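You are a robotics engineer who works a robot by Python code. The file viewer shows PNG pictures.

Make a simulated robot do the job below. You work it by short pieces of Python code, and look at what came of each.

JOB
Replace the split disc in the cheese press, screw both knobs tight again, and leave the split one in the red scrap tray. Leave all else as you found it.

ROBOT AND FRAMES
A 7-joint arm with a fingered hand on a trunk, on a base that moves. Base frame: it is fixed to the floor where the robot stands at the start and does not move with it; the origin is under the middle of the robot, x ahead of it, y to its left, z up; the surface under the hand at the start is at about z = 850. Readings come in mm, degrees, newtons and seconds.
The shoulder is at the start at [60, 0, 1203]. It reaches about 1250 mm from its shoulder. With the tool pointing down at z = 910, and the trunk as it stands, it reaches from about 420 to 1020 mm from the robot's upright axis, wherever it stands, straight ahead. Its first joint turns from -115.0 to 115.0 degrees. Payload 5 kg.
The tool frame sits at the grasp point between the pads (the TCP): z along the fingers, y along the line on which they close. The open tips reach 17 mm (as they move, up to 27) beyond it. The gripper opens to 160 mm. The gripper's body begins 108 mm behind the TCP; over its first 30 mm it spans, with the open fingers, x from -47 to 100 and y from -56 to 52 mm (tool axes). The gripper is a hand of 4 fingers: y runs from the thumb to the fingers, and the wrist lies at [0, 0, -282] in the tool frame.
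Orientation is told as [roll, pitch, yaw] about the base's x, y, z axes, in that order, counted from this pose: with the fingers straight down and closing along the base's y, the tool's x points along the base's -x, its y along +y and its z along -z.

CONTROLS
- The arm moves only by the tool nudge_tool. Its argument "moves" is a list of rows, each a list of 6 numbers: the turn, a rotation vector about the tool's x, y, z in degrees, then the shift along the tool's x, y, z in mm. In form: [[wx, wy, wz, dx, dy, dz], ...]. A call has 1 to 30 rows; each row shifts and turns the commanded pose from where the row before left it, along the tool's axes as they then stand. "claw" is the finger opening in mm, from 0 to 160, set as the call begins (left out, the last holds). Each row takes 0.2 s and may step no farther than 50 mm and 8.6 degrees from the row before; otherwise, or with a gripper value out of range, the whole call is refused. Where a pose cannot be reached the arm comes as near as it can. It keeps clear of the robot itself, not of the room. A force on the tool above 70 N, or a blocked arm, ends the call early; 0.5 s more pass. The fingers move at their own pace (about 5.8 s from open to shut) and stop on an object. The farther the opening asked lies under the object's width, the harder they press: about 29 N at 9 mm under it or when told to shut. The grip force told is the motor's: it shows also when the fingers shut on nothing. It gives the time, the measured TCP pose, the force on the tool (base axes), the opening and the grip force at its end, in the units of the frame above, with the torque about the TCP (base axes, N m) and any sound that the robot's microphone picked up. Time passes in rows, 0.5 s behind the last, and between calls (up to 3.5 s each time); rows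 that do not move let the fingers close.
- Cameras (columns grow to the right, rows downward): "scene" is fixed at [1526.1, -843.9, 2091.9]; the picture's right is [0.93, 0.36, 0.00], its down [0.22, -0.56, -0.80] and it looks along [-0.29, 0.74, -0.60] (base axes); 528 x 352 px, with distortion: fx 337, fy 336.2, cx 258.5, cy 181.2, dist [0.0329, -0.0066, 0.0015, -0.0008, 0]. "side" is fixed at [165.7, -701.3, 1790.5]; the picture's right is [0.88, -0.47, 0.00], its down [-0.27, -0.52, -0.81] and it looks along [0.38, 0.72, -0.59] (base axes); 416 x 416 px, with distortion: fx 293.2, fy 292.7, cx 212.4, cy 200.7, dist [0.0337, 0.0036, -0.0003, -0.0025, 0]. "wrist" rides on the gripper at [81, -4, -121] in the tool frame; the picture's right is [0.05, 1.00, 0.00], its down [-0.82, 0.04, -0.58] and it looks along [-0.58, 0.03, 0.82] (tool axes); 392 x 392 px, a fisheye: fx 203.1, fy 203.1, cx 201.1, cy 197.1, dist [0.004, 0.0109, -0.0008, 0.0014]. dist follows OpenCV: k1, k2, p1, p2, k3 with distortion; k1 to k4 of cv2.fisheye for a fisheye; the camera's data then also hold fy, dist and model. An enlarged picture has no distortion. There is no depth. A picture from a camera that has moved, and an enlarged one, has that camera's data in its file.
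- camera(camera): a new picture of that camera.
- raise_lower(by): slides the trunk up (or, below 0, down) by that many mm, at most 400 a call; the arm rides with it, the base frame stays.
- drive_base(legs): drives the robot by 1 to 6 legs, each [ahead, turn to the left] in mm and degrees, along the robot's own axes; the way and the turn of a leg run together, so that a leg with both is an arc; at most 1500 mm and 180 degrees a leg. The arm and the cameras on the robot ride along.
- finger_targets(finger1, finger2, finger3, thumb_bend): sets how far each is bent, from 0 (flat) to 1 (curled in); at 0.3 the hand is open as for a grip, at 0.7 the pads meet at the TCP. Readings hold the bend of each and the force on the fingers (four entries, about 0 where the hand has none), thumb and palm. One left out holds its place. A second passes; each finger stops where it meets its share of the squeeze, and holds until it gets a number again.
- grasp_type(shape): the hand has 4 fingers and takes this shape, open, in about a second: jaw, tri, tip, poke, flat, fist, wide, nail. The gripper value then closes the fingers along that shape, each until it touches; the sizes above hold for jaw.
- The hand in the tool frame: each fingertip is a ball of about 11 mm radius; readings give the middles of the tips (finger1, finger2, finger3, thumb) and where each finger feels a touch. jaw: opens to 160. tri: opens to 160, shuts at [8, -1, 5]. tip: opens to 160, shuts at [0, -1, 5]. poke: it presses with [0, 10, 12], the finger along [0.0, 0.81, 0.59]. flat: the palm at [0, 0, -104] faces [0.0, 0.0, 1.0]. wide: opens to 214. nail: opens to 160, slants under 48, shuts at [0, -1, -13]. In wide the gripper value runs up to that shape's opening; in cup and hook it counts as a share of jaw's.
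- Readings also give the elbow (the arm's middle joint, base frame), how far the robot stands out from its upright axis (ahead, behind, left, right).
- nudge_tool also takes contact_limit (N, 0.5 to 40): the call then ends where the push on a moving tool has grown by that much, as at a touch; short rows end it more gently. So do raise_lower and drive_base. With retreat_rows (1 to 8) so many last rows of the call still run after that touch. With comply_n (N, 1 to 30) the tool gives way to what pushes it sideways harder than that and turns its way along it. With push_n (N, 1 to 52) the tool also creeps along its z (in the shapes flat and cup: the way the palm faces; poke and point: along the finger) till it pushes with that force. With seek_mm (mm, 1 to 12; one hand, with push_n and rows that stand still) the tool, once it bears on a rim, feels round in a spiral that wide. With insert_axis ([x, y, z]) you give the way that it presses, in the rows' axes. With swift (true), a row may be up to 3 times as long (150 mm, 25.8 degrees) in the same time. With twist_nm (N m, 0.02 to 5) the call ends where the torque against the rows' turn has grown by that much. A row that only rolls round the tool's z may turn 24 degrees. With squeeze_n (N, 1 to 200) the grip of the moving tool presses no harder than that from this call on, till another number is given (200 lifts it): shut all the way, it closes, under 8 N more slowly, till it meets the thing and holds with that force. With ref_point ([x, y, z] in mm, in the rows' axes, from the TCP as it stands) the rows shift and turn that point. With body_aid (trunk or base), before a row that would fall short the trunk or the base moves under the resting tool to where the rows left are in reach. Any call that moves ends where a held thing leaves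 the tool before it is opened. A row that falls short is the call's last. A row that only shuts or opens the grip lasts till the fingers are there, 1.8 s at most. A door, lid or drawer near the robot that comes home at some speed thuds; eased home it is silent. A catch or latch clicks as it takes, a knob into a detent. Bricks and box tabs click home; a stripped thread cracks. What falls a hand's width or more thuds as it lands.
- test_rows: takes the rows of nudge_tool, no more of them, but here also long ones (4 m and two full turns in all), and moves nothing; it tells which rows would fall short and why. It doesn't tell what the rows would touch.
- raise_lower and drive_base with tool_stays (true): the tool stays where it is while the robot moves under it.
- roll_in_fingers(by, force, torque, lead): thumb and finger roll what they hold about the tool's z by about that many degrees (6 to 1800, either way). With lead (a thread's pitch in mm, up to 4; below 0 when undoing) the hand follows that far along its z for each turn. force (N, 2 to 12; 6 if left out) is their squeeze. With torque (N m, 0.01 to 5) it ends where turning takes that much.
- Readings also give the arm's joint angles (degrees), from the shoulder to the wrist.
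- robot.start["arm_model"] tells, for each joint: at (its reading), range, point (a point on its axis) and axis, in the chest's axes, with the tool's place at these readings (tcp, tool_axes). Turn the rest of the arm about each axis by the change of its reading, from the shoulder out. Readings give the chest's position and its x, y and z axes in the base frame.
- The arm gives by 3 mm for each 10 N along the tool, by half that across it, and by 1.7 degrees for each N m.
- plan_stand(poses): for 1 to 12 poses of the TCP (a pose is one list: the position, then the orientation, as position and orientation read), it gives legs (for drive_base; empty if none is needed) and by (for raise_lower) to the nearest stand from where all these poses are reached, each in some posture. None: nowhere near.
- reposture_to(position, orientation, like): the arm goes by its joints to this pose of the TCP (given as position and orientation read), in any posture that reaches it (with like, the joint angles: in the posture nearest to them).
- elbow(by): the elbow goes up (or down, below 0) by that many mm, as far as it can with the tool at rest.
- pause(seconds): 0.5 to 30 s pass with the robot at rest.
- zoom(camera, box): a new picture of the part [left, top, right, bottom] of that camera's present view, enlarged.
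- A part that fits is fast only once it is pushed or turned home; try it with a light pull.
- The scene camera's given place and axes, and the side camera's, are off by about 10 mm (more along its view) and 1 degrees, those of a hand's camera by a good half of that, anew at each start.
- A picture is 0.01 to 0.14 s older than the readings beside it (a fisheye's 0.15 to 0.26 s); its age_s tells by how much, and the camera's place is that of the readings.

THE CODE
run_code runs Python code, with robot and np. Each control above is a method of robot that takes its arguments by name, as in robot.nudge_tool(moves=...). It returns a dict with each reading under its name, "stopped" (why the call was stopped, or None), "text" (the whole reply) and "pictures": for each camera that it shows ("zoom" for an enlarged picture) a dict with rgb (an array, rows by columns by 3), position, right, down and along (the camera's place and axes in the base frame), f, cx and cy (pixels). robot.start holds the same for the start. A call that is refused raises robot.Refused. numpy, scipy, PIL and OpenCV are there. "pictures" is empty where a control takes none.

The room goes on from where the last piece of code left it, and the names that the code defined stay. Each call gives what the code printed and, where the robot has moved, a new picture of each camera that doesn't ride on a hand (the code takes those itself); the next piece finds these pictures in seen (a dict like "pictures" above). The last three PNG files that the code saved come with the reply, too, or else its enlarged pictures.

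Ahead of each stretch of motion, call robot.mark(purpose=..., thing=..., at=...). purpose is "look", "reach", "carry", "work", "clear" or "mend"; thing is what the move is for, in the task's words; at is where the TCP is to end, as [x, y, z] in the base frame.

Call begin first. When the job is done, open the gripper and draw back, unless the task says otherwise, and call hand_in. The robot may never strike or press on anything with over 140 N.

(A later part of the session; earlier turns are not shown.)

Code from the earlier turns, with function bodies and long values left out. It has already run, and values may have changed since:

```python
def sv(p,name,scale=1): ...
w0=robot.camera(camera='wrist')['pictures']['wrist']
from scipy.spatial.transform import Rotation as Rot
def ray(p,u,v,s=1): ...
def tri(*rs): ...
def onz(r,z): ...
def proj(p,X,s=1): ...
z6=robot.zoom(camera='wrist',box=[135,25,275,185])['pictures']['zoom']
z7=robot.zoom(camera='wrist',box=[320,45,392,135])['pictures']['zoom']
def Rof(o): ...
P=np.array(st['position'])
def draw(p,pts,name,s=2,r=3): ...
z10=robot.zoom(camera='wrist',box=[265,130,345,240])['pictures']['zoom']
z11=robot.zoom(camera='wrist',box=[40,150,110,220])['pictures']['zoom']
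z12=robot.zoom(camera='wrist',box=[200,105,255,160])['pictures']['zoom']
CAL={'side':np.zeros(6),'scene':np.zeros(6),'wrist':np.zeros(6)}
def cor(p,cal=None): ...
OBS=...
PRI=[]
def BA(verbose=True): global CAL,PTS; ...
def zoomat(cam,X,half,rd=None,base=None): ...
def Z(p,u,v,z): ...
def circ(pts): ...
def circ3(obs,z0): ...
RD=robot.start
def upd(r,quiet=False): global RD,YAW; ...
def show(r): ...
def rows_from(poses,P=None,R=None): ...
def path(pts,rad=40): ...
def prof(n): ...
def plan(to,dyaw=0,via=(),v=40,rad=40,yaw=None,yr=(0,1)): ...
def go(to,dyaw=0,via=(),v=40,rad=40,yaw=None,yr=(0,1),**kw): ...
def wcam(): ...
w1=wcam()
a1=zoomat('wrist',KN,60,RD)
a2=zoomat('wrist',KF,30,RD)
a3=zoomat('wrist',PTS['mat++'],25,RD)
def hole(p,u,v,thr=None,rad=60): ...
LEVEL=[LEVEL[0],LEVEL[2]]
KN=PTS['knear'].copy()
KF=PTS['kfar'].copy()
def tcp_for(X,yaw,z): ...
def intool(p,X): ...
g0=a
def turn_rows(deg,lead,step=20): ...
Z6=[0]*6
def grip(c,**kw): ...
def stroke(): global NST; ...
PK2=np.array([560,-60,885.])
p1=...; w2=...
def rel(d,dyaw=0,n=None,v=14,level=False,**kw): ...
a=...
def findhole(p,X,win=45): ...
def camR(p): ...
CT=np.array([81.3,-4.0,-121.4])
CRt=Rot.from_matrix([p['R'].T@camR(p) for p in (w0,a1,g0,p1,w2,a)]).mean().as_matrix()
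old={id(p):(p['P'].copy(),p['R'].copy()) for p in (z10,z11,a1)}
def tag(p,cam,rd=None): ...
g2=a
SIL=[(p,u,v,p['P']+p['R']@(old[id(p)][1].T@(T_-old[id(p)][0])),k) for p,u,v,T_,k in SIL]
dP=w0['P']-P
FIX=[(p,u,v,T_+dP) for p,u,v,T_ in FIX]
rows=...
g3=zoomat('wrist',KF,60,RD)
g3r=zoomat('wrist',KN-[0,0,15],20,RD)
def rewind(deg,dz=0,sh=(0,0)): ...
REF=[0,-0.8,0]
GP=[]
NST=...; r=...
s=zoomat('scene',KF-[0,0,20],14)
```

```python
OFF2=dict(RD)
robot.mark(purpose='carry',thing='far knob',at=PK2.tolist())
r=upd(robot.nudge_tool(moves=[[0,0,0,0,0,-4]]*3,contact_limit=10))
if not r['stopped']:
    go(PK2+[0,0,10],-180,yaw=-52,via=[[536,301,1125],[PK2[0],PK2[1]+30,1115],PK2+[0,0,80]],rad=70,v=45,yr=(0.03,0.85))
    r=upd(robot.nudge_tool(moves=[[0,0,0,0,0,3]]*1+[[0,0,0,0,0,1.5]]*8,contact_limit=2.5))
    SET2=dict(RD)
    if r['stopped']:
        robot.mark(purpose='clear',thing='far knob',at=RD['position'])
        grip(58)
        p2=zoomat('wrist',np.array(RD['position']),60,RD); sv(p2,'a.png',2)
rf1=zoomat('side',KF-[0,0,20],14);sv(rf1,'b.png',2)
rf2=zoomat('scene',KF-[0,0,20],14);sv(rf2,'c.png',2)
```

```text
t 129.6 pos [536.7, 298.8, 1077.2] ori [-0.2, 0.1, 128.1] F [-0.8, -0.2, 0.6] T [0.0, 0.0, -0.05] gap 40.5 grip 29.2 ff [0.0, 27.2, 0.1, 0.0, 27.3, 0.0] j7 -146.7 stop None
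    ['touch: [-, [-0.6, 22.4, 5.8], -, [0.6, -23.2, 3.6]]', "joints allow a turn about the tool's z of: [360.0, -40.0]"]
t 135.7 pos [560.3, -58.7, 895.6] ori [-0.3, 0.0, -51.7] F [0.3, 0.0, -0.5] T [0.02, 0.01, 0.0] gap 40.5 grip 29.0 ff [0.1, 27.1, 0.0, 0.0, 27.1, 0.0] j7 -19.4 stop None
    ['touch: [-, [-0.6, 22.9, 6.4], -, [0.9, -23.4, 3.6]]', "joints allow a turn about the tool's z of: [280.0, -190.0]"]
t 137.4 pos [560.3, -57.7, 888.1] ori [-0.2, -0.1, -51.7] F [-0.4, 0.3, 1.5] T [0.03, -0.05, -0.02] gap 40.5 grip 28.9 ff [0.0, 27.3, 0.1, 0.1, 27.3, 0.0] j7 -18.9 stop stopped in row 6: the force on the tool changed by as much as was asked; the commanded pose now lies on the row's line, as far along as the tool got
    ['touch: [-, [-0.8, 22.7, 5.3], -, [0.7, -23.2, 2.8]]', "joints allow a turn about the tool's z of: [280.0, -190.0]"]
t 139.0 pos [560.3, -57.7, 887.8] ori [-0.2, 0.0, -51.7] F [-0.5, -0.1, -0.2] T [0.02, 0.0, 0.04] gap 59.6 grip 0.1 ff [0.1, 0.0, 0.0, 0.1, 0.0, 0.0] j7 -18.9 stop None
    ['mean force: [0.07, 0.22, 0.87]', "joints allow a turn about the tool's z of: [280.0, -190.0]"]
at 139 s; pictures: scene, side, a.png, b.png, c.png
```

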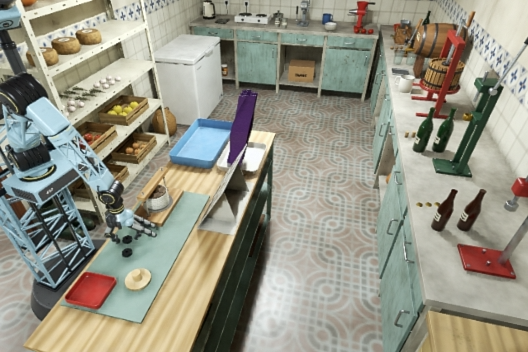

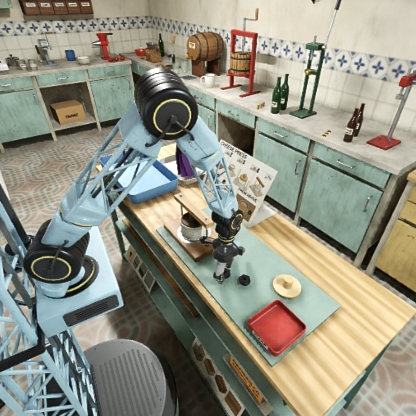

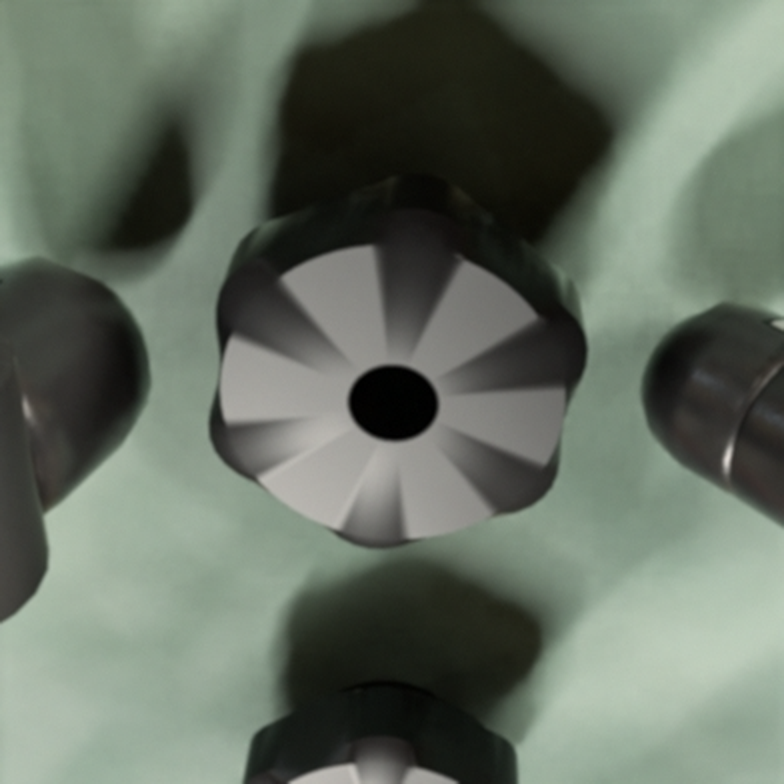

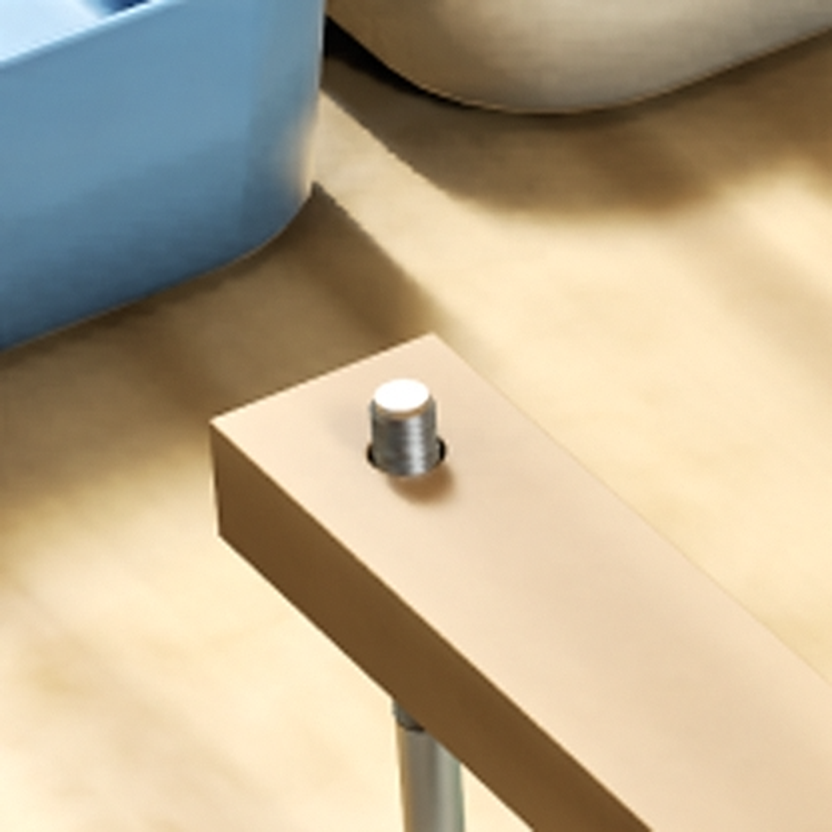

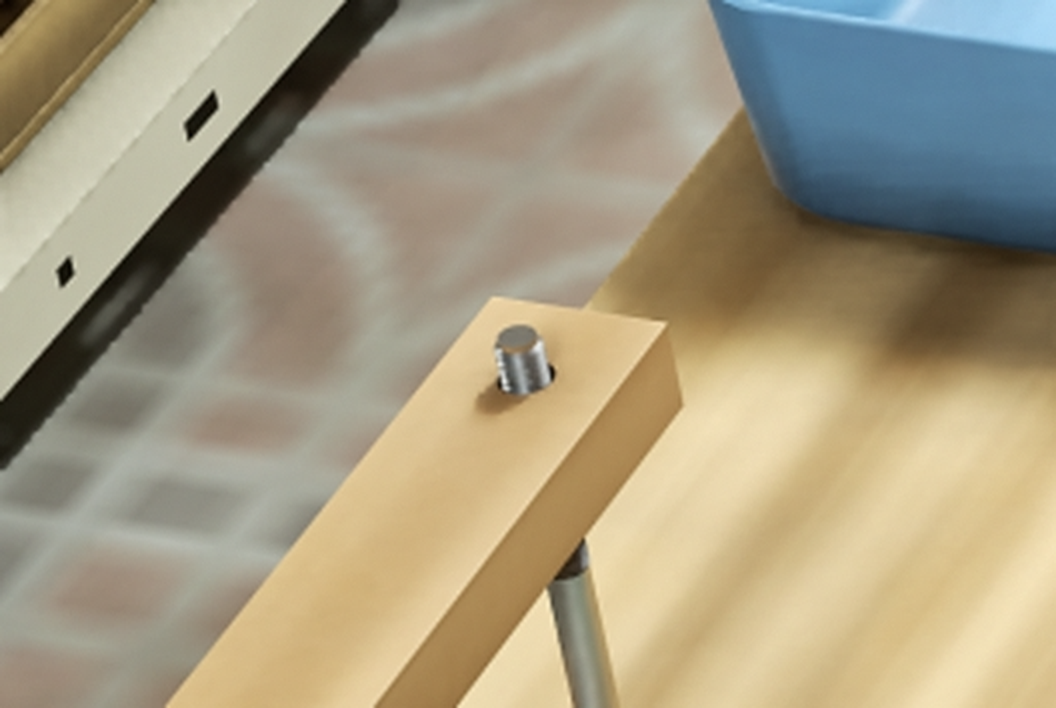

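```python
for g,n in GP:
    u,v,rr=findhole(g,g['P']); X=onz(ray(cor(g),u,v,2),g['P'][2]+1.8); print(n,round(rr,1),intool(g,X))
for g in (g0,g2,g3,p1,p2):
    u,v,rr=findhole(g,g['P']); X=onz(ray(cor(g),u,v,2),g['P'][2]+1.8); print(round(rr,1),intool(g,X))
robot.mark(purpose='clear',thing='far knob',at=[560,-58,960])
upd(robot.nudge_tool(moves=[[0,0,0,0,0,-d] for d in (12,24,24,12)]))
BM=np.array([550.6,202.9,1027.0])
robot.mark(purpose='reach',thing='crossbar of the press',at=BM.tolist())
upd(robot.grasp_type(shape='jaw'))
go(BM+[0,0,50],-30,yaw=-82,via=[[560,-45,1105],BM+[0,0,85]],rad=70,v=26,claw=66)
w3=wcam(); sv(w3,'a.png',2)
RN=np.array([564.8,104.3,1042.5]);RF=np.array([536.5,301.4,1042.5])
b1=zoomat('wrist',RN,30);b2=zoomat('wrist',RF,30)
draw(cor(b1),[RN],'b.png');draw(cor(b2),[RF],'c.png')
print(w3['P'])
```

```text
1 106.1 [ -1.4 -12.8  -1.8]
2 39.0 [ 2.2 -1.  -1.8]
2 95.4 [ -0.9 -13.9  -1.8]
3 39.2 [ 1.  -0.6 -1.8]
3 92.3 [ -0.4 -14.5  -1.8]
4 38.6 [ 0.8 -1.  -1.8]
4 58.6 [-2.7 -5.  -1.8]
5 38.8 [ 2.  -0.7 -1.8]
39.9 [ 2.5 -1.5 -1.8]
38.7 [-2.5 -1.8 -1.8]
37.2 [-3.2 -1.3 -1.8]
38.2 [ 5.4 -0.7 -1.8]
37.7 [ 1.7 -1.  -1.8]
t 140.3 pos [560.2, -54.7, 960.3] ori [0.0, 0.2, -52.1] F [0.0, 0.6, 0.3] T [0.0, 0.03, -0.01] gap 58.8 grip 0.1 ff [0.1, 0.0, 0.1, 0.0, 0.0, 0.0] j7 -23.9 stop None
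    ["joints allow a turn about the tool's z of: [280.0, -190.0]"]
t 141.2 pos [560.1, -55.0, 960.0] ori [0.0, 0.1, -52.2] F [-0.4, 0.5, -1.1] T [-0.01, 0.0, 0.02] gap 159.8 grip 0.1 ff [0.0, 0.0, 0.0, 0.0, 0.0, 0.0] j7 -23.9 stop None
t 145.1 pos [547.5, 198.9, 1079.2] ori [0.0, 0.1, -82.0] F [-0.5, -0.4, 0.3] T [-0.02, -0.03, 0.0] gap 65.7 grip 0.0 ff [0.0, 0.1, 0.0, 0.0, 0.0, 0.1] j7 26.6 stop None
    ["joints allow a turn about the tool's z of: [160.0, -250.0]"]
[ 548.2  198.5 1078.7]
at 145 s; pictures: scene, side, a.png, b.png, c.png
```

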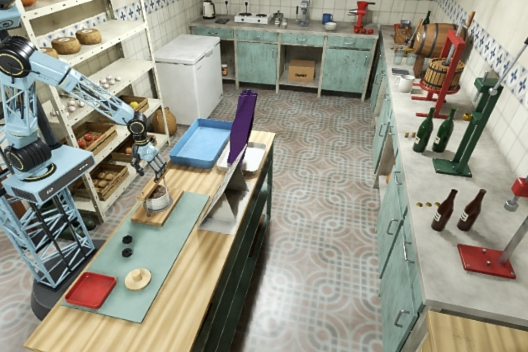

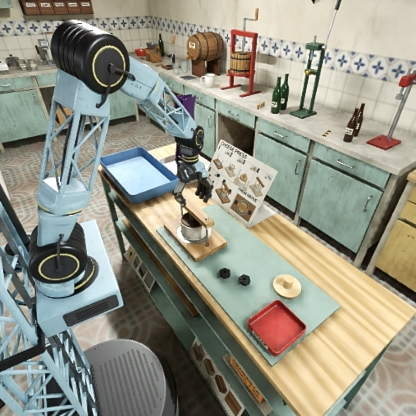

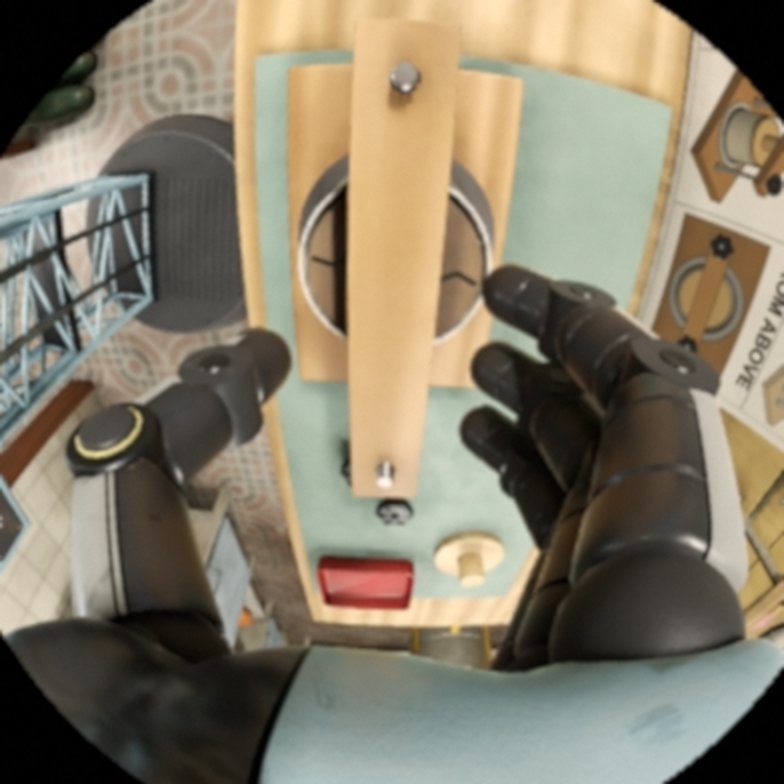

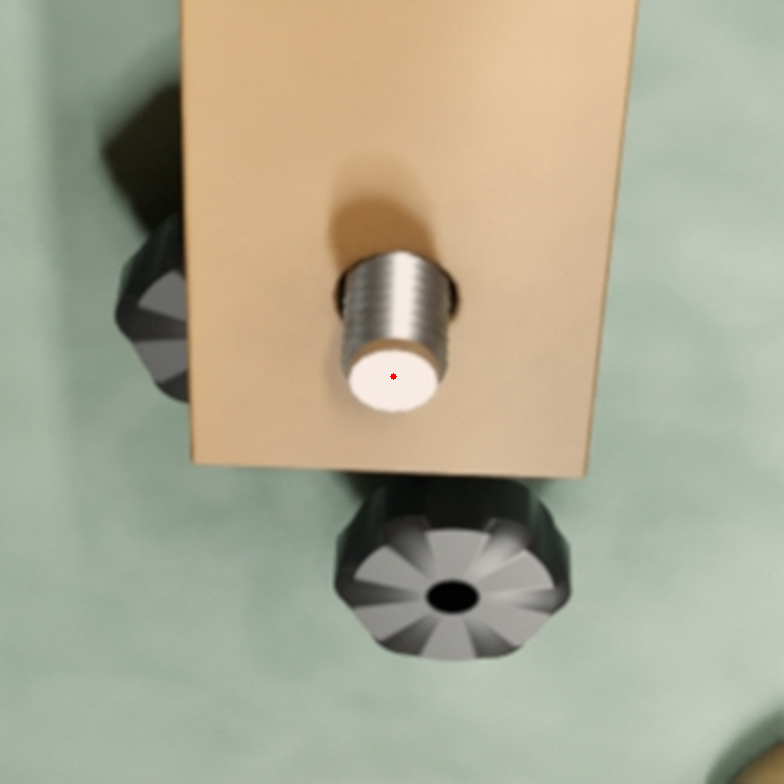

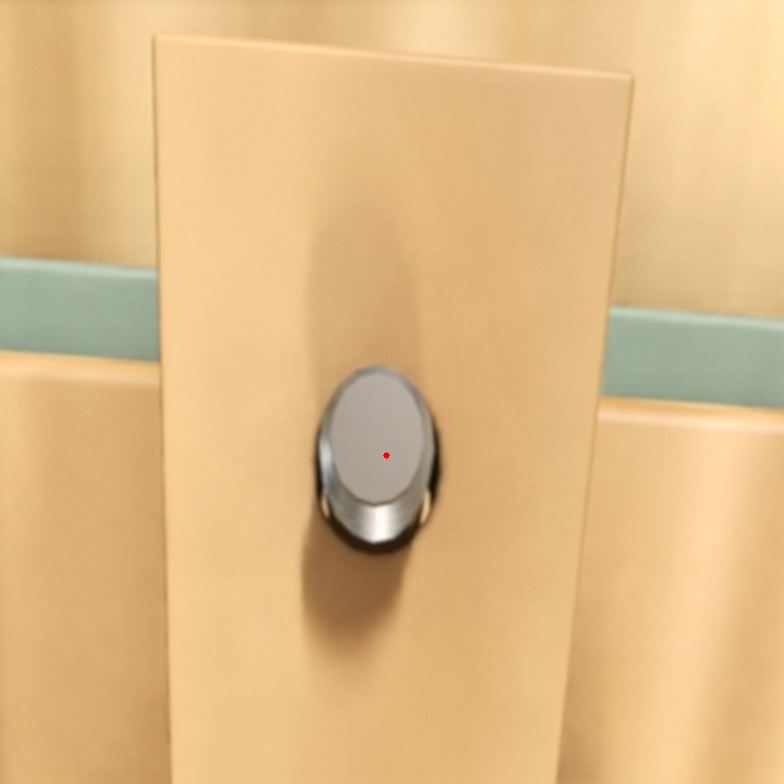

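```python
A=Z(b1,393,381,1042.5);B=Z(b2,378,437,1042.5); print(A,B,np.linalg.norm(A-B))
ang=np.degrees(np.arctan2(*(A-B)[[1,0]])); print(ang)
cs=[Z(b1,193,463,1032.4),Z(b1,586,476,1032.4),Z(b2,154,35,1032.4),Z(b2,633,74,1032.4)];print(cs)
mid=np.mean(cs,0); e=(cs[0]+cs[1]-cs[2]-cs[3]); et=b1['R'].T@e; dy=np.degrees(np.arctan2(et[1],-et[0])); print(mid,dy)
d=np.array([mid[0],mid[1],1027.0])-(b1['P']+b1['R']@np.array([0,-1.0,0])); print(d)
rel(d,dyaw=dy,v=18,claw=56)
r=grip(28); print(r['fingertips'])
w4=wcam(); sv(w4,'a.png',2)
b3=zoomat('wrist',RN,30);b4=zoomat('wrist',RF,30)
draw(cor(b3),[RN],'b.png');draw(cor(b4),[RF],'c.png');print(w4['P'])
```

```text
[ 564.9  103.6 1042.5] [ 535.6  302.4 1042.5] 200.93057749899222
-81.59302373765732
[array([ 548.9,   77. , 1032.4]), array([ 588.2,   82.8, 1032.4]), array([ 512.5,  323.6, 1032.4]), array([ 551.6,  329.5, 1032.4])]
[ 550.3  203.2 1032.4] 0.24539088473980017
[  3.1   4.8 -51.7]
t 146.4 pos [553.3, 205.5, 1025.1] ori [0.0, 0.0, -81.4] F [-0.4, -0.6, 0.4] T [0.03, -0.01, -0.01] gap 55.7 grip 0.0 ff [0.0, 0.0, 0.1, 0.0, 0.0, 0.0] j7 30.0 stop None
    ["joints allow a turn about the tool's z of: [220.0, -240.0]"]
t 147.8 pos [552.1, 205.8, 1024.8] ori [0.1, 0.1, -81.4] F [-2.9, -0.4, 1.1] T [0.01, -0.07, -0.05] gap 38.0 grip 28.5 ff [7.3, 7.7, 7.5, 0.0, 25.1, 0.1] j7 30.1 stop None
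    ['mean force: [-1.19, -0.32, -0.03]', 'touch: [[30.0, 18.2, 5.7], [0.1, 18.8, 6.5], [-31.3, 19.1, 5.5], [-0.2, -20.2, 2.8]]', "joints allow a turn about the tool's z of: [220.0, -240.0]"]
[[29.8, 27.4, 6.7], [-0.1, 27.5, 5.9], [-29.8, 27.1, 6.0], [0.1, -30.6, 2.6]]
[ 551.6  203.9 1026. ]
at 148 s; pictures: scene, side, a.png, b.png, c.png
```

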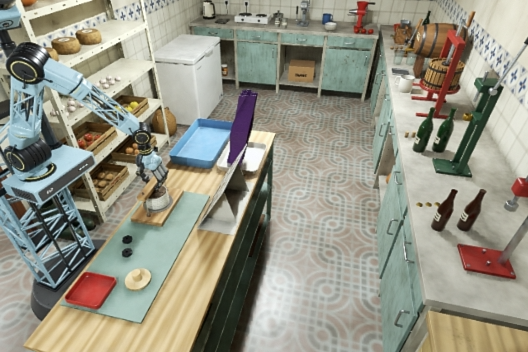

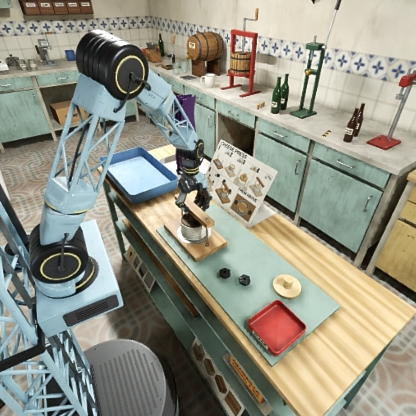

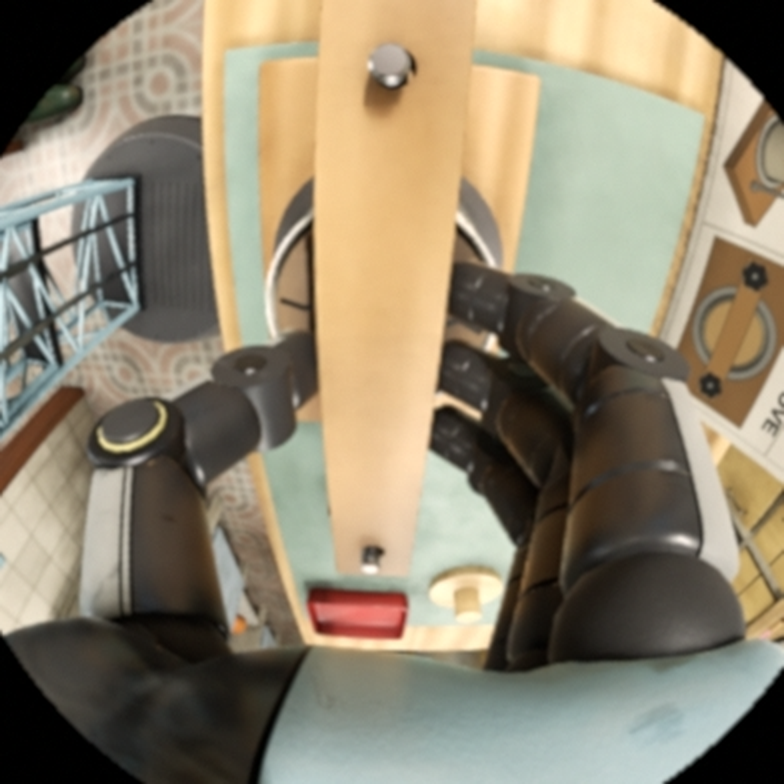

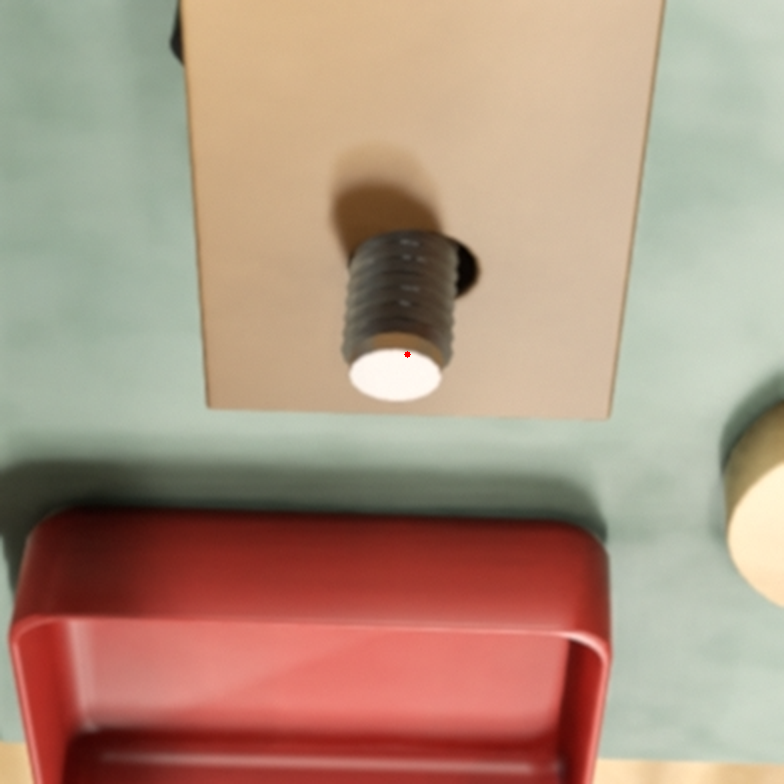

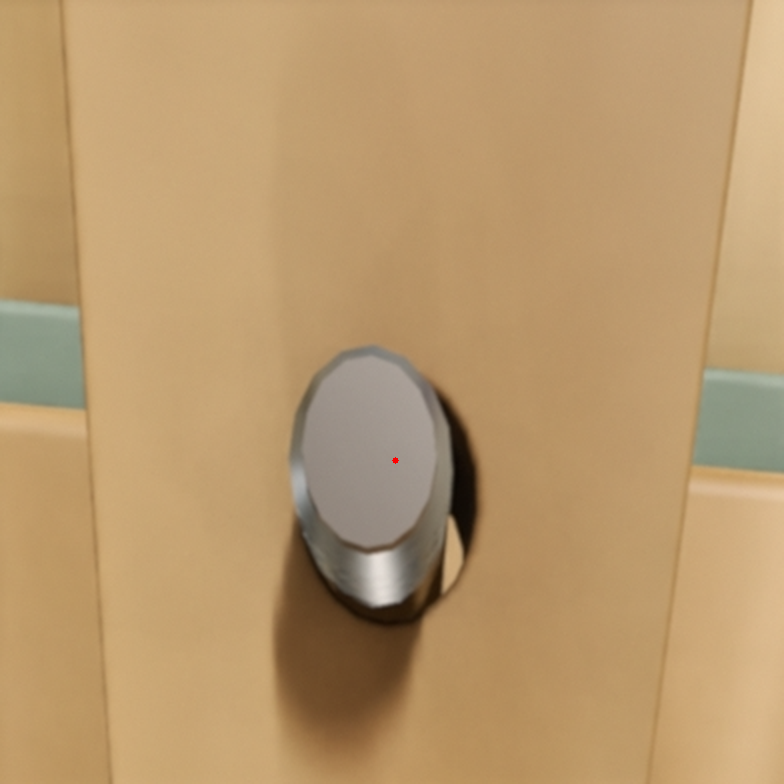

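```python
BARG=dict(RD)
PB=np.array([716,5,882.])
robot.mark(purpose='carry',thing='crossbar of the press',at=PB.tolist())
r=upd(robot.nudge_tool(moves=[[0,0,0,0,-1.4,-2]]+[[0,0,0,0,0,-5]]*7,contact_limit=9))
b5=zoomat('wrist',RN+[0,0,15],30);b6=zoomat('wrist',RF,30); BARL=dict(RD)
bs1=zoomat('side',RN+[0,0,10],14);bs2=zoomat('scene',RN+[0,0,10],14)
sv(b6,'a.png',2);sv(bs2,'b.png',2)
if not r['stopped']:
    P0=np.array(RD['position'])
    go(PB+[0,0,12],0,via=[P0+[0,0,35],[700,130,1090],PB+[0,0,100]],rad=60,v=36)
    r=upd(robot.nudge_tool(moves=[[0,0,0,0,0,3]]*2+[[0,0,0,0,0,1.5]]*9,contact_limit=2.5))
    sv(zoomat('scene',PB,36),'c.png',2)
```

```text
t 149.9 pos [549.6, 203.8, 1062.3] ori [0.1, 0.0, -81.4] F [-0.2, 0.5, -1.3] T [0.01, -0.02, 0.0] gap 38.0 grip 29.5 ff [7.9, 8.9, 7.7, 0.0, 24.5, 0.0] j7 27.4 stop None
    ['touch: [[30.2, 19.8, 6.8], [-0.1, 20.2, 6.8], [-30.0, 19.3, 6.2], [0.8, -19.6, 2.7]]', "joints allow a turn about the tool's z of: [220.0, -240.0]"]
t 153.1 pos [717.0, 3.6, 893.5] ori [-0.1, 0.0, -81.5] F [0.5, -0.3, -1.1] T [0.02, 0.02, -0.02] gap 38.0 grip 29.3 ff [7.7, 8.9, 7.9, 0.1, 24.6, 0.0] j7 11.7 stop None
    ['touch: [[30.1, 20.1, 6.8], [-0.1, 19.5, 6.0], [-29.4, 19.1, 6.3], [0.5, -19.7, 2.5]]', "joints allow a turn about the tool's z of: [230.0, -210.0]"]
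t 155.4 pos [715.9, 4.2, 880.8] ori [-0.1, -0.1, -81.5] F [-0.1, 0.1, 0.9] T [0.08, -0.04, 0.01] gap 37.4 grip 28.9 ff [10.0, 8.8, 8.3, 0.1, 24.8, 0.0] j7 12.1 stop stopped in row 9: the force on the tool changed by as much as was asked; the commanded pose now lies on the row's line, as far along as the tool got
    ['touch: [[31.8, 21.7, 8.4], [0.1, 20.6, 7.1], [-29.6, 19.0, 5.8], [0.5, -20.2, 3.4]]', "joints allow a turn about the tool's z of: [230.0, -210.0]"]
at 155 s; pictures: scene, side, a.png, b.png, c.png
```

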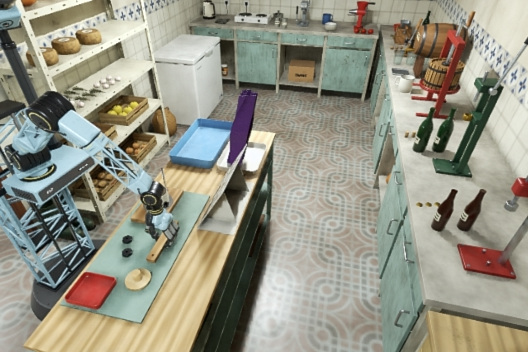

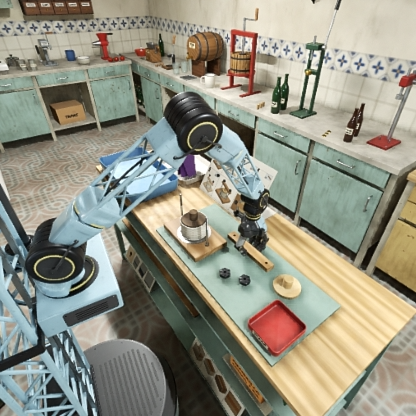

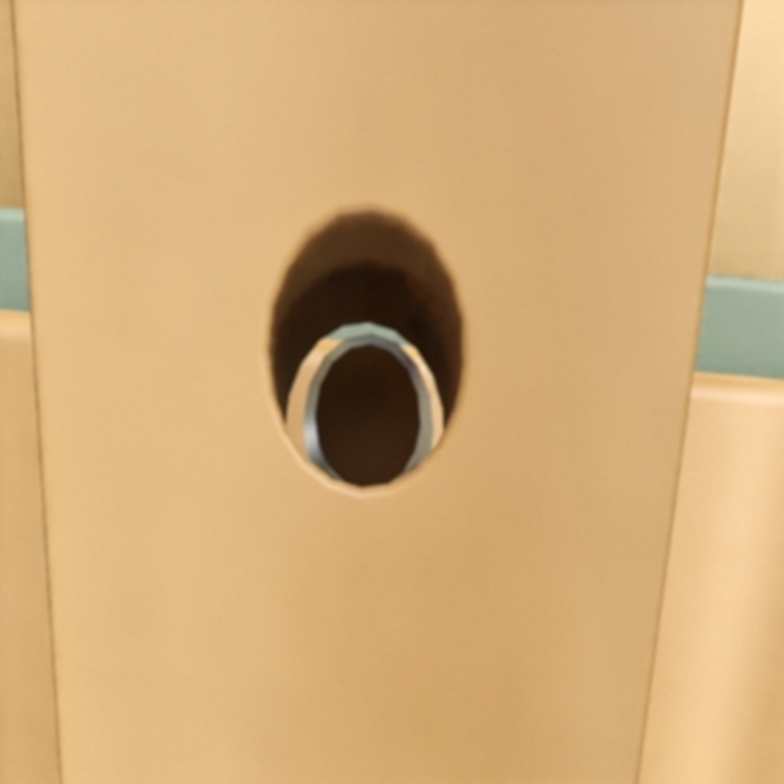

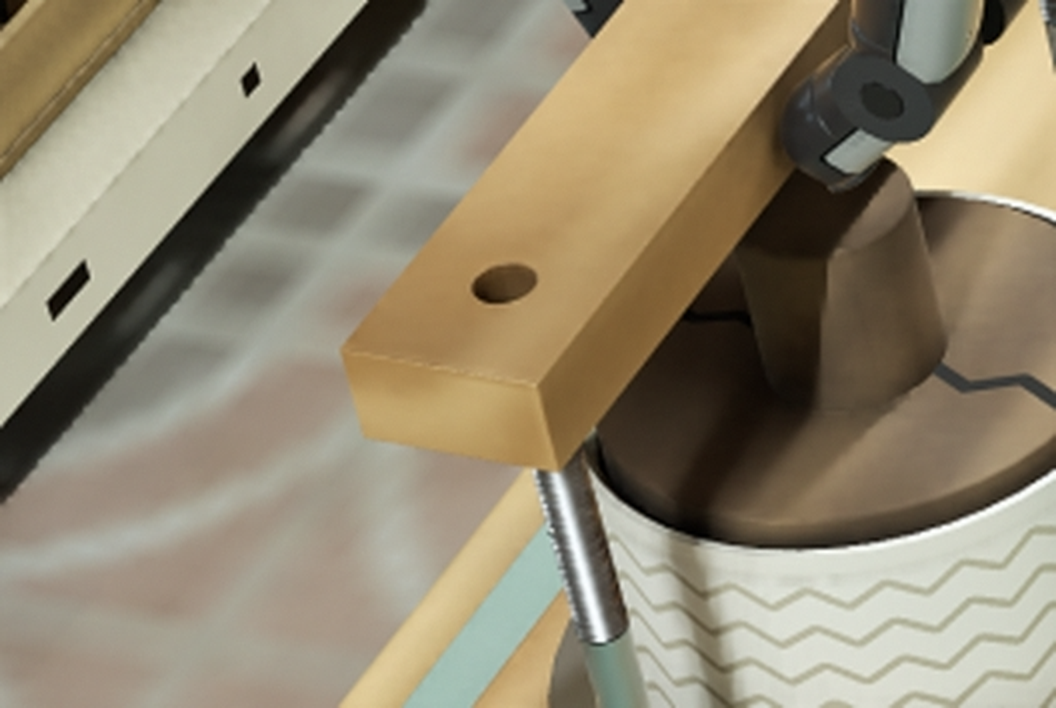

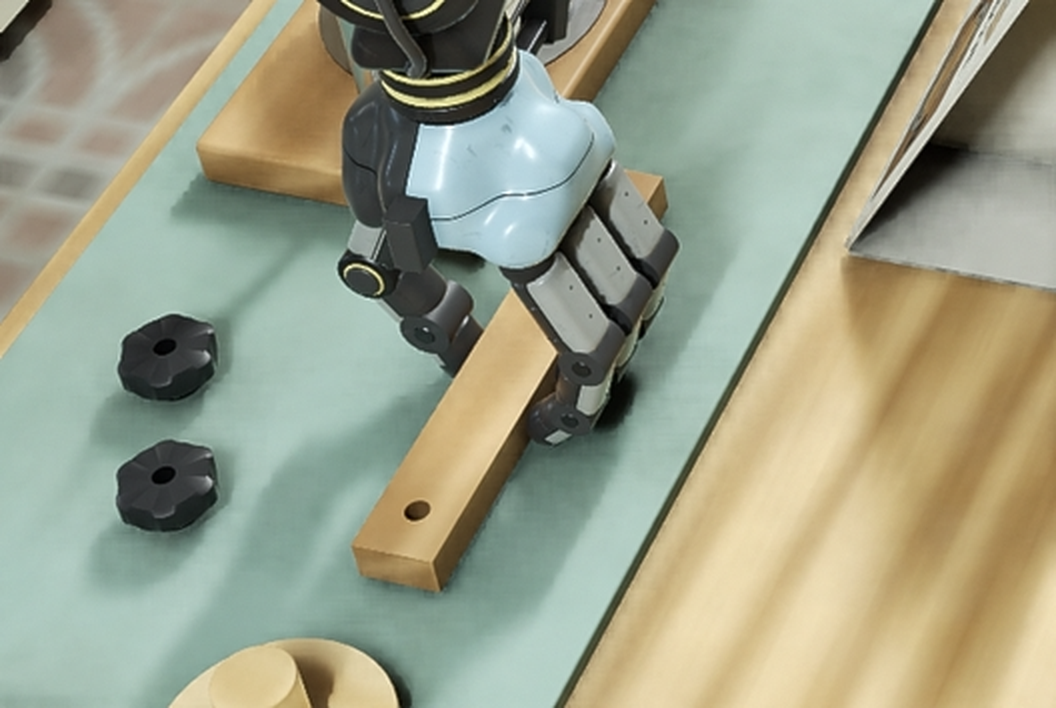

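```python
robot.mark(purpose='clear',thing='crossbar of the press',at=RD['position'])
grip(58); BARS=dict(RD)
MC=np.array([550.5,203,990.])
m1=zoomat('side',MC,26);m2=zoomat('scene',MC,22)
sv(m1,'a.png',2);sv(m2,'b.png',2); w5=wcam(); sv(w5,'c.png',2)
```

```text
t 157.0 pos [716.1, 4.1, 881.2] ori [-0.1, -0.1, -81.5] F [0.7, 0.0, 0.3] T [0.02, -0.03, 0.0] gap 59.5 grip 0.1 ff [0.3, 0.2, 0.1, 0.0, 0.0, 0.1] j7 12.1 stop None
    ['mean force: [-0.27, 0.1, -0.04]', "joints allow a turn about the tool's z of: [230.0, -210.0]"]
at 157 s; pictures: scene, side, a.png, b.png, c.png
```

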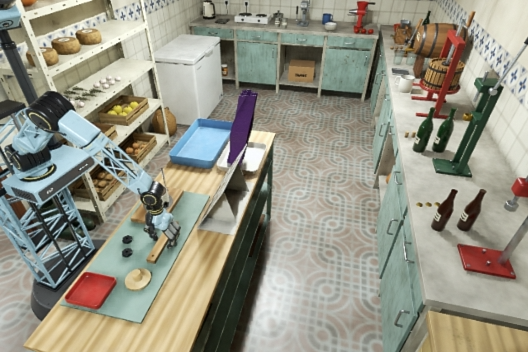

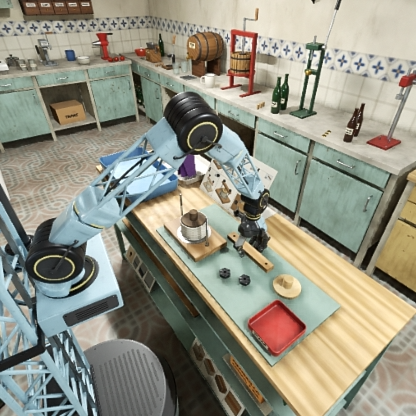

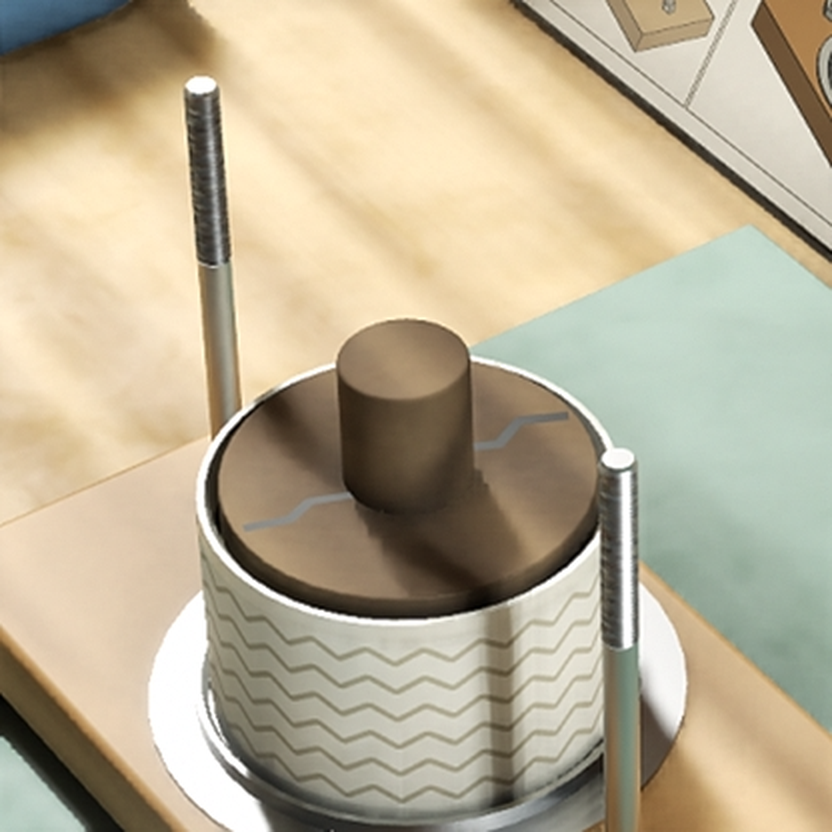

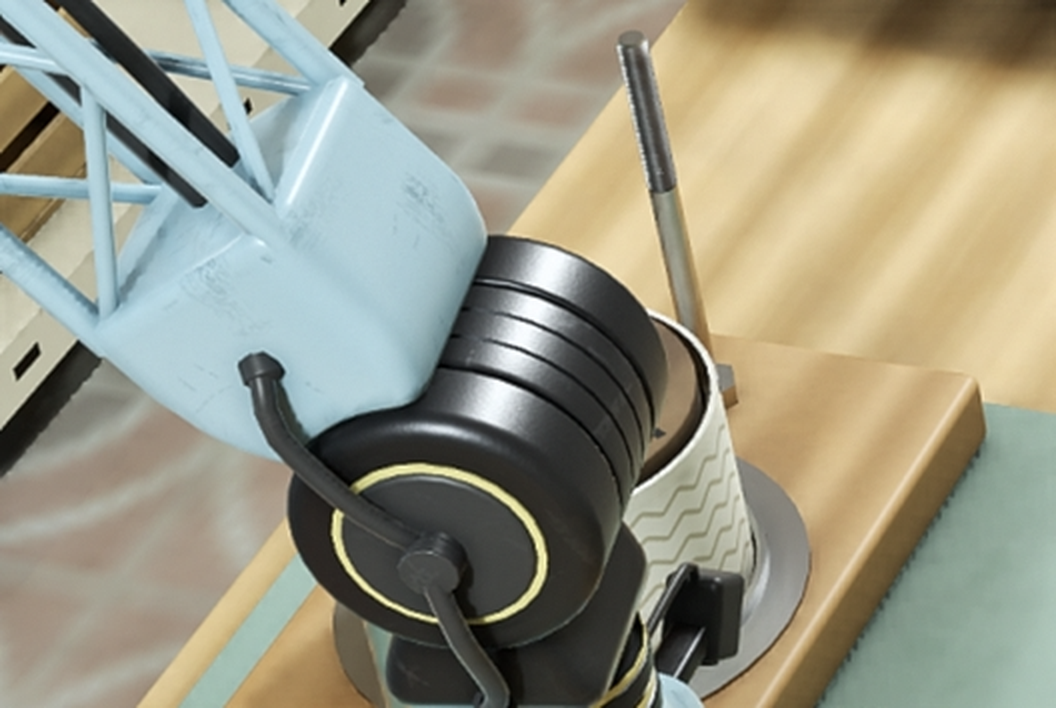

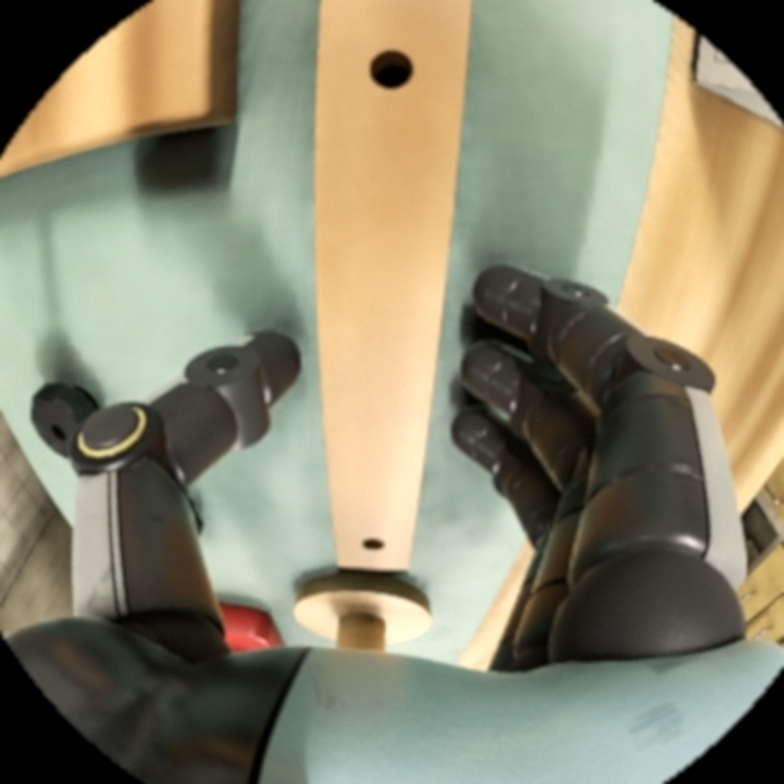

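```python
OBS['rn']=[(m1,619,457),(b1,393,381),(b3,395,374)]
OBS['rf']=[(rf1,403,396),(rf2,518,336),(b2,378,437),(b4,370,453)]
OBS['knob1']=[(b1,452,596),(p1,389,367)]
LEVEL.append(['rn','rf'])
PRI[:]=[('knear',0,564.8,.4),('knear',1,104.3,.4),('kfar',0,536.4,.4),('kfar',1,301.7,.4),('mat++',2,863.3,.5),('rn',0,564.8,.4),('rn',1,104.1,.4),('rf',0,536.3,.4),('rf',1,301.8,.4)]
import inspect
CALw=CAL['wrist'].copy()
BA()
S=Z(m1,403,359,1011.5); print('old stem',S,Z(m1,619,457,1042.5),Z(m1,201,85,1042.5))
print('rim',circ([Z(m1,u,v,966) for u,v in [(195,490),(215,557),(290,608),(400,626),(500,611),(570,575),(240,400),(320,360),(490,358),(580,402)]]))
robot.mark(purpose='reach',thing='split disc',at=[S[0],S[1],1003])
P0=np.array(RD['position']); T=np.array([S[0]+1,S[1],1003])
go(T+[0,0,45],0,via=[P0+[0,0,90],[690,120,1105],T+[0,0,105]],rad=55,v=38,claw=56)
m3=zoomat('wrist',[S[0],S[1],985],75); draw(cor(m3),[S],'a.png'); print(m3['P'])
```

```text
cost 36.84544979692246 217 rad [10.3 12.6]
side [-9.77, -2.36, 5.65, -0.63, 0.18, -0.3] [3.1 1.9 2.4 0.1 0.2 0.1]
scene [-1.43, 6.84, -25.46, -1.09, -0.03, 0.02] [4.5 3.  4.4 0.1 0.2 0.1]
wrist [-5.44, 7.12, -1.22, -0.01, 0.59, -0.19] [0.4 0.3 0.6 0.1 0.1 0.1]
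kfar [ 536.3  301.7 1057.9] [0.3 0.4 0.8] [1.2, 1.4, 0.3]
knear [ 563.6  104.3 1057.9] [0.4 0.3 0.8] [0.2, 0.7, 0.3, 0.6]
bar-- [ 547.5   77.  1032.9] [0.5 0.5 1.2] [0.3, 0.3, 0.0]
bar+- [ 585.8   82.1 1033.2] [0.4 0.6 1.3] [0.6, 0.8, 0.2]
bar--lo [ 547.2   76.8 1011.4] [0.4 0.5 1. ] [0.5, 0.4, 0.5, 0.6]
bar+-lo [ 585.9   82.6 1012.2] [0.3 0.5 1. ] [0.9, 0.9, 0.3, 0.2]
mat++ [754.3 381.5 863.2] [0.8 1.  0.5] [1.1, 1.6, 0.1]
mat-+ [411.1 335.  863.2] [0.8 1.6 0.8] [0.7, 0.2]
stem [ 736.7 -217.8  919.6] [0.7 0.6 1.5] [0.4, 0.4, 0.1]
mat-- [ 516.3 -414.9  863.5] [0.7 0.6 0.8] [0.8, 1.1, 0.1]
mat+- [ 860.  -368.5  863. ] [0.9 0.6 0.8] [1.8, 1.5, 0.1]
rn [ 564.4  104.1 1043.5] [0.3 0.4 0.8] [0.4, 0.6, 0.9]
rf [ 535.9  301.7 1043.4] [0.3 0.3 0.9] [0.4, 0.6, 0.6, 0.8]
knob1 [ 610.9 -123.7  884.2] [0.6 1.  1.6] [0.1, 0.1]
old stem [ 549.1  201.4 1011.5] [ 564.7  104.5 1042.5] [ 535.9  303.  1042.5]
rim (array([549.7, 204.3,  59.2]), 1.2892549114746217)
t 160.2 pos [550.5, 200.8, 1047.1] ori [-0.1, 0.1, -81.5] F [0.2, 0.1, -0.4] T [-0.02, 0.01, 0.01] gap 56.2 grip 0.2 ff [0.1, 0.0, 0.0, 0.1, 0.1, 0.0] j7 28.0 stop None
    ["joints allow a turn about the tool's z of: [220.0, -240.0]"]
[ 550.2  199.3 1046.1]
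at 160 s; pictures: scene, side, a.png
```

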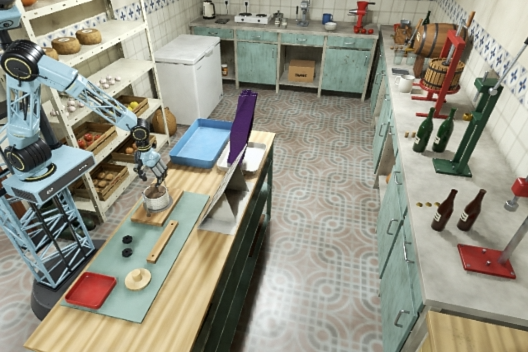

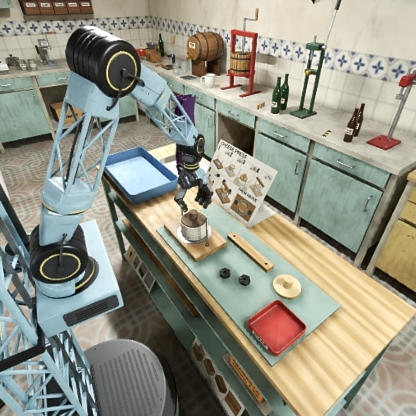

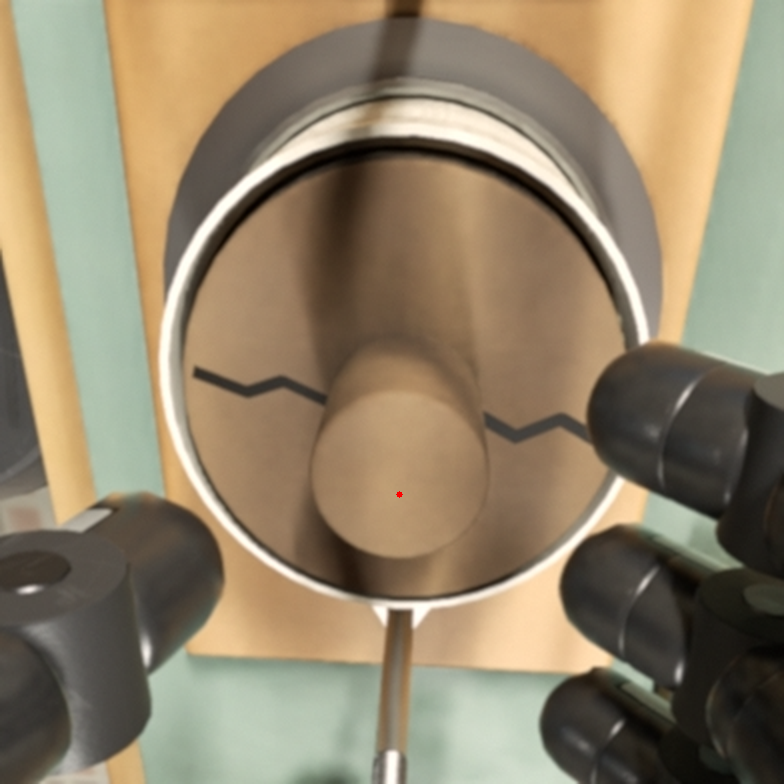

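```python
c,e=circ([Z(m3,u,v,1012) for u,v in [(312,470),(489,474),(400,389),(398,558),(338,533),(461,535)]]); print(c,e)
print('rim out',circ([Z(m3,u,v,968) for u,v in [(160,360),(400,124),(649,335),(400,607),(230,187),(570,190),(230,540),(560,550)]]))
print('rim in',circ([Z(m3,u,v,968) for u,v in [(171,360),(400,137),(638,335),(400,599),(238,196),(562,199)]]))
print('disc',circ([Z(m3,u,v,971) for u,v in [(184,360),(400,154),(625,335),(400,592),(248,210),(552,212)]]))
d=np.array([c[0],c[1],1003])-(m3['P']+m3['R']@np.array([0,-0.8,0])); print(d)
rel(d,v=18,claw=52)
r=grip(25); print(r['fingertips'])
m4=zoomat('wrist',[S[0],S[1],990],90); sv(m4,'a.png',2); print(m4['P'])
```

```text
[548.8 204.8  17. ] 0.2972884487295282
rim out (array([547.9, 204.1,  56.2]), 1.2372027095237854)
rim in (array([548.5, 204.4,  53.8]), 0.537593689186906)
disc (array([548.6, 205. ,  50.3]), 0.4881215123872309)
[ -0.6   5.7 -43.1]
t 161.4 pos [550.8, 206.9, 1004.5] ori [0.0, 0.2, -81.5] F [-0.5, -0.9, -0.1] T [0.0, 0.0, 0.0] gap 51.0 grip 0.1 ff [0.1, 0.1, 0.0, 0.0, 0.0, 0.0] j7 32.2 stop None
    ["joints allow a turn about the tool's z of: [220.0, -250.0]"]
t 162.9 pos [549.4, 209.2, 1004.8] ori [0.1, 0.1, -81.5] F [-3.4, -0.4, 2.4] T [0.0, -0.06, -0.01] gap 27.3 grip 14.0 ff [0.0, 8.8, 0.3, 0.0, 12.0, 0.0] j7 32.3 stop None
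    ['mean force: [-0.72, 0.05, 0.31]', 'touch: [-, [-1.6, 22.9, 5.6], -, [-3.7, -12.6, 3.0]]', "joints allow a turn about the tool's z of: [220.0, -250.0]"]
[[30.1, 16.0, 4.0], [0.1, 28.9, 7.0], [-29.9, 17.7, 2.5], [-0.7, -22.0, 2.1]]
[ 548.8  205.9 1005. ]
at 163 s; pictures: scene, side, a.png
```

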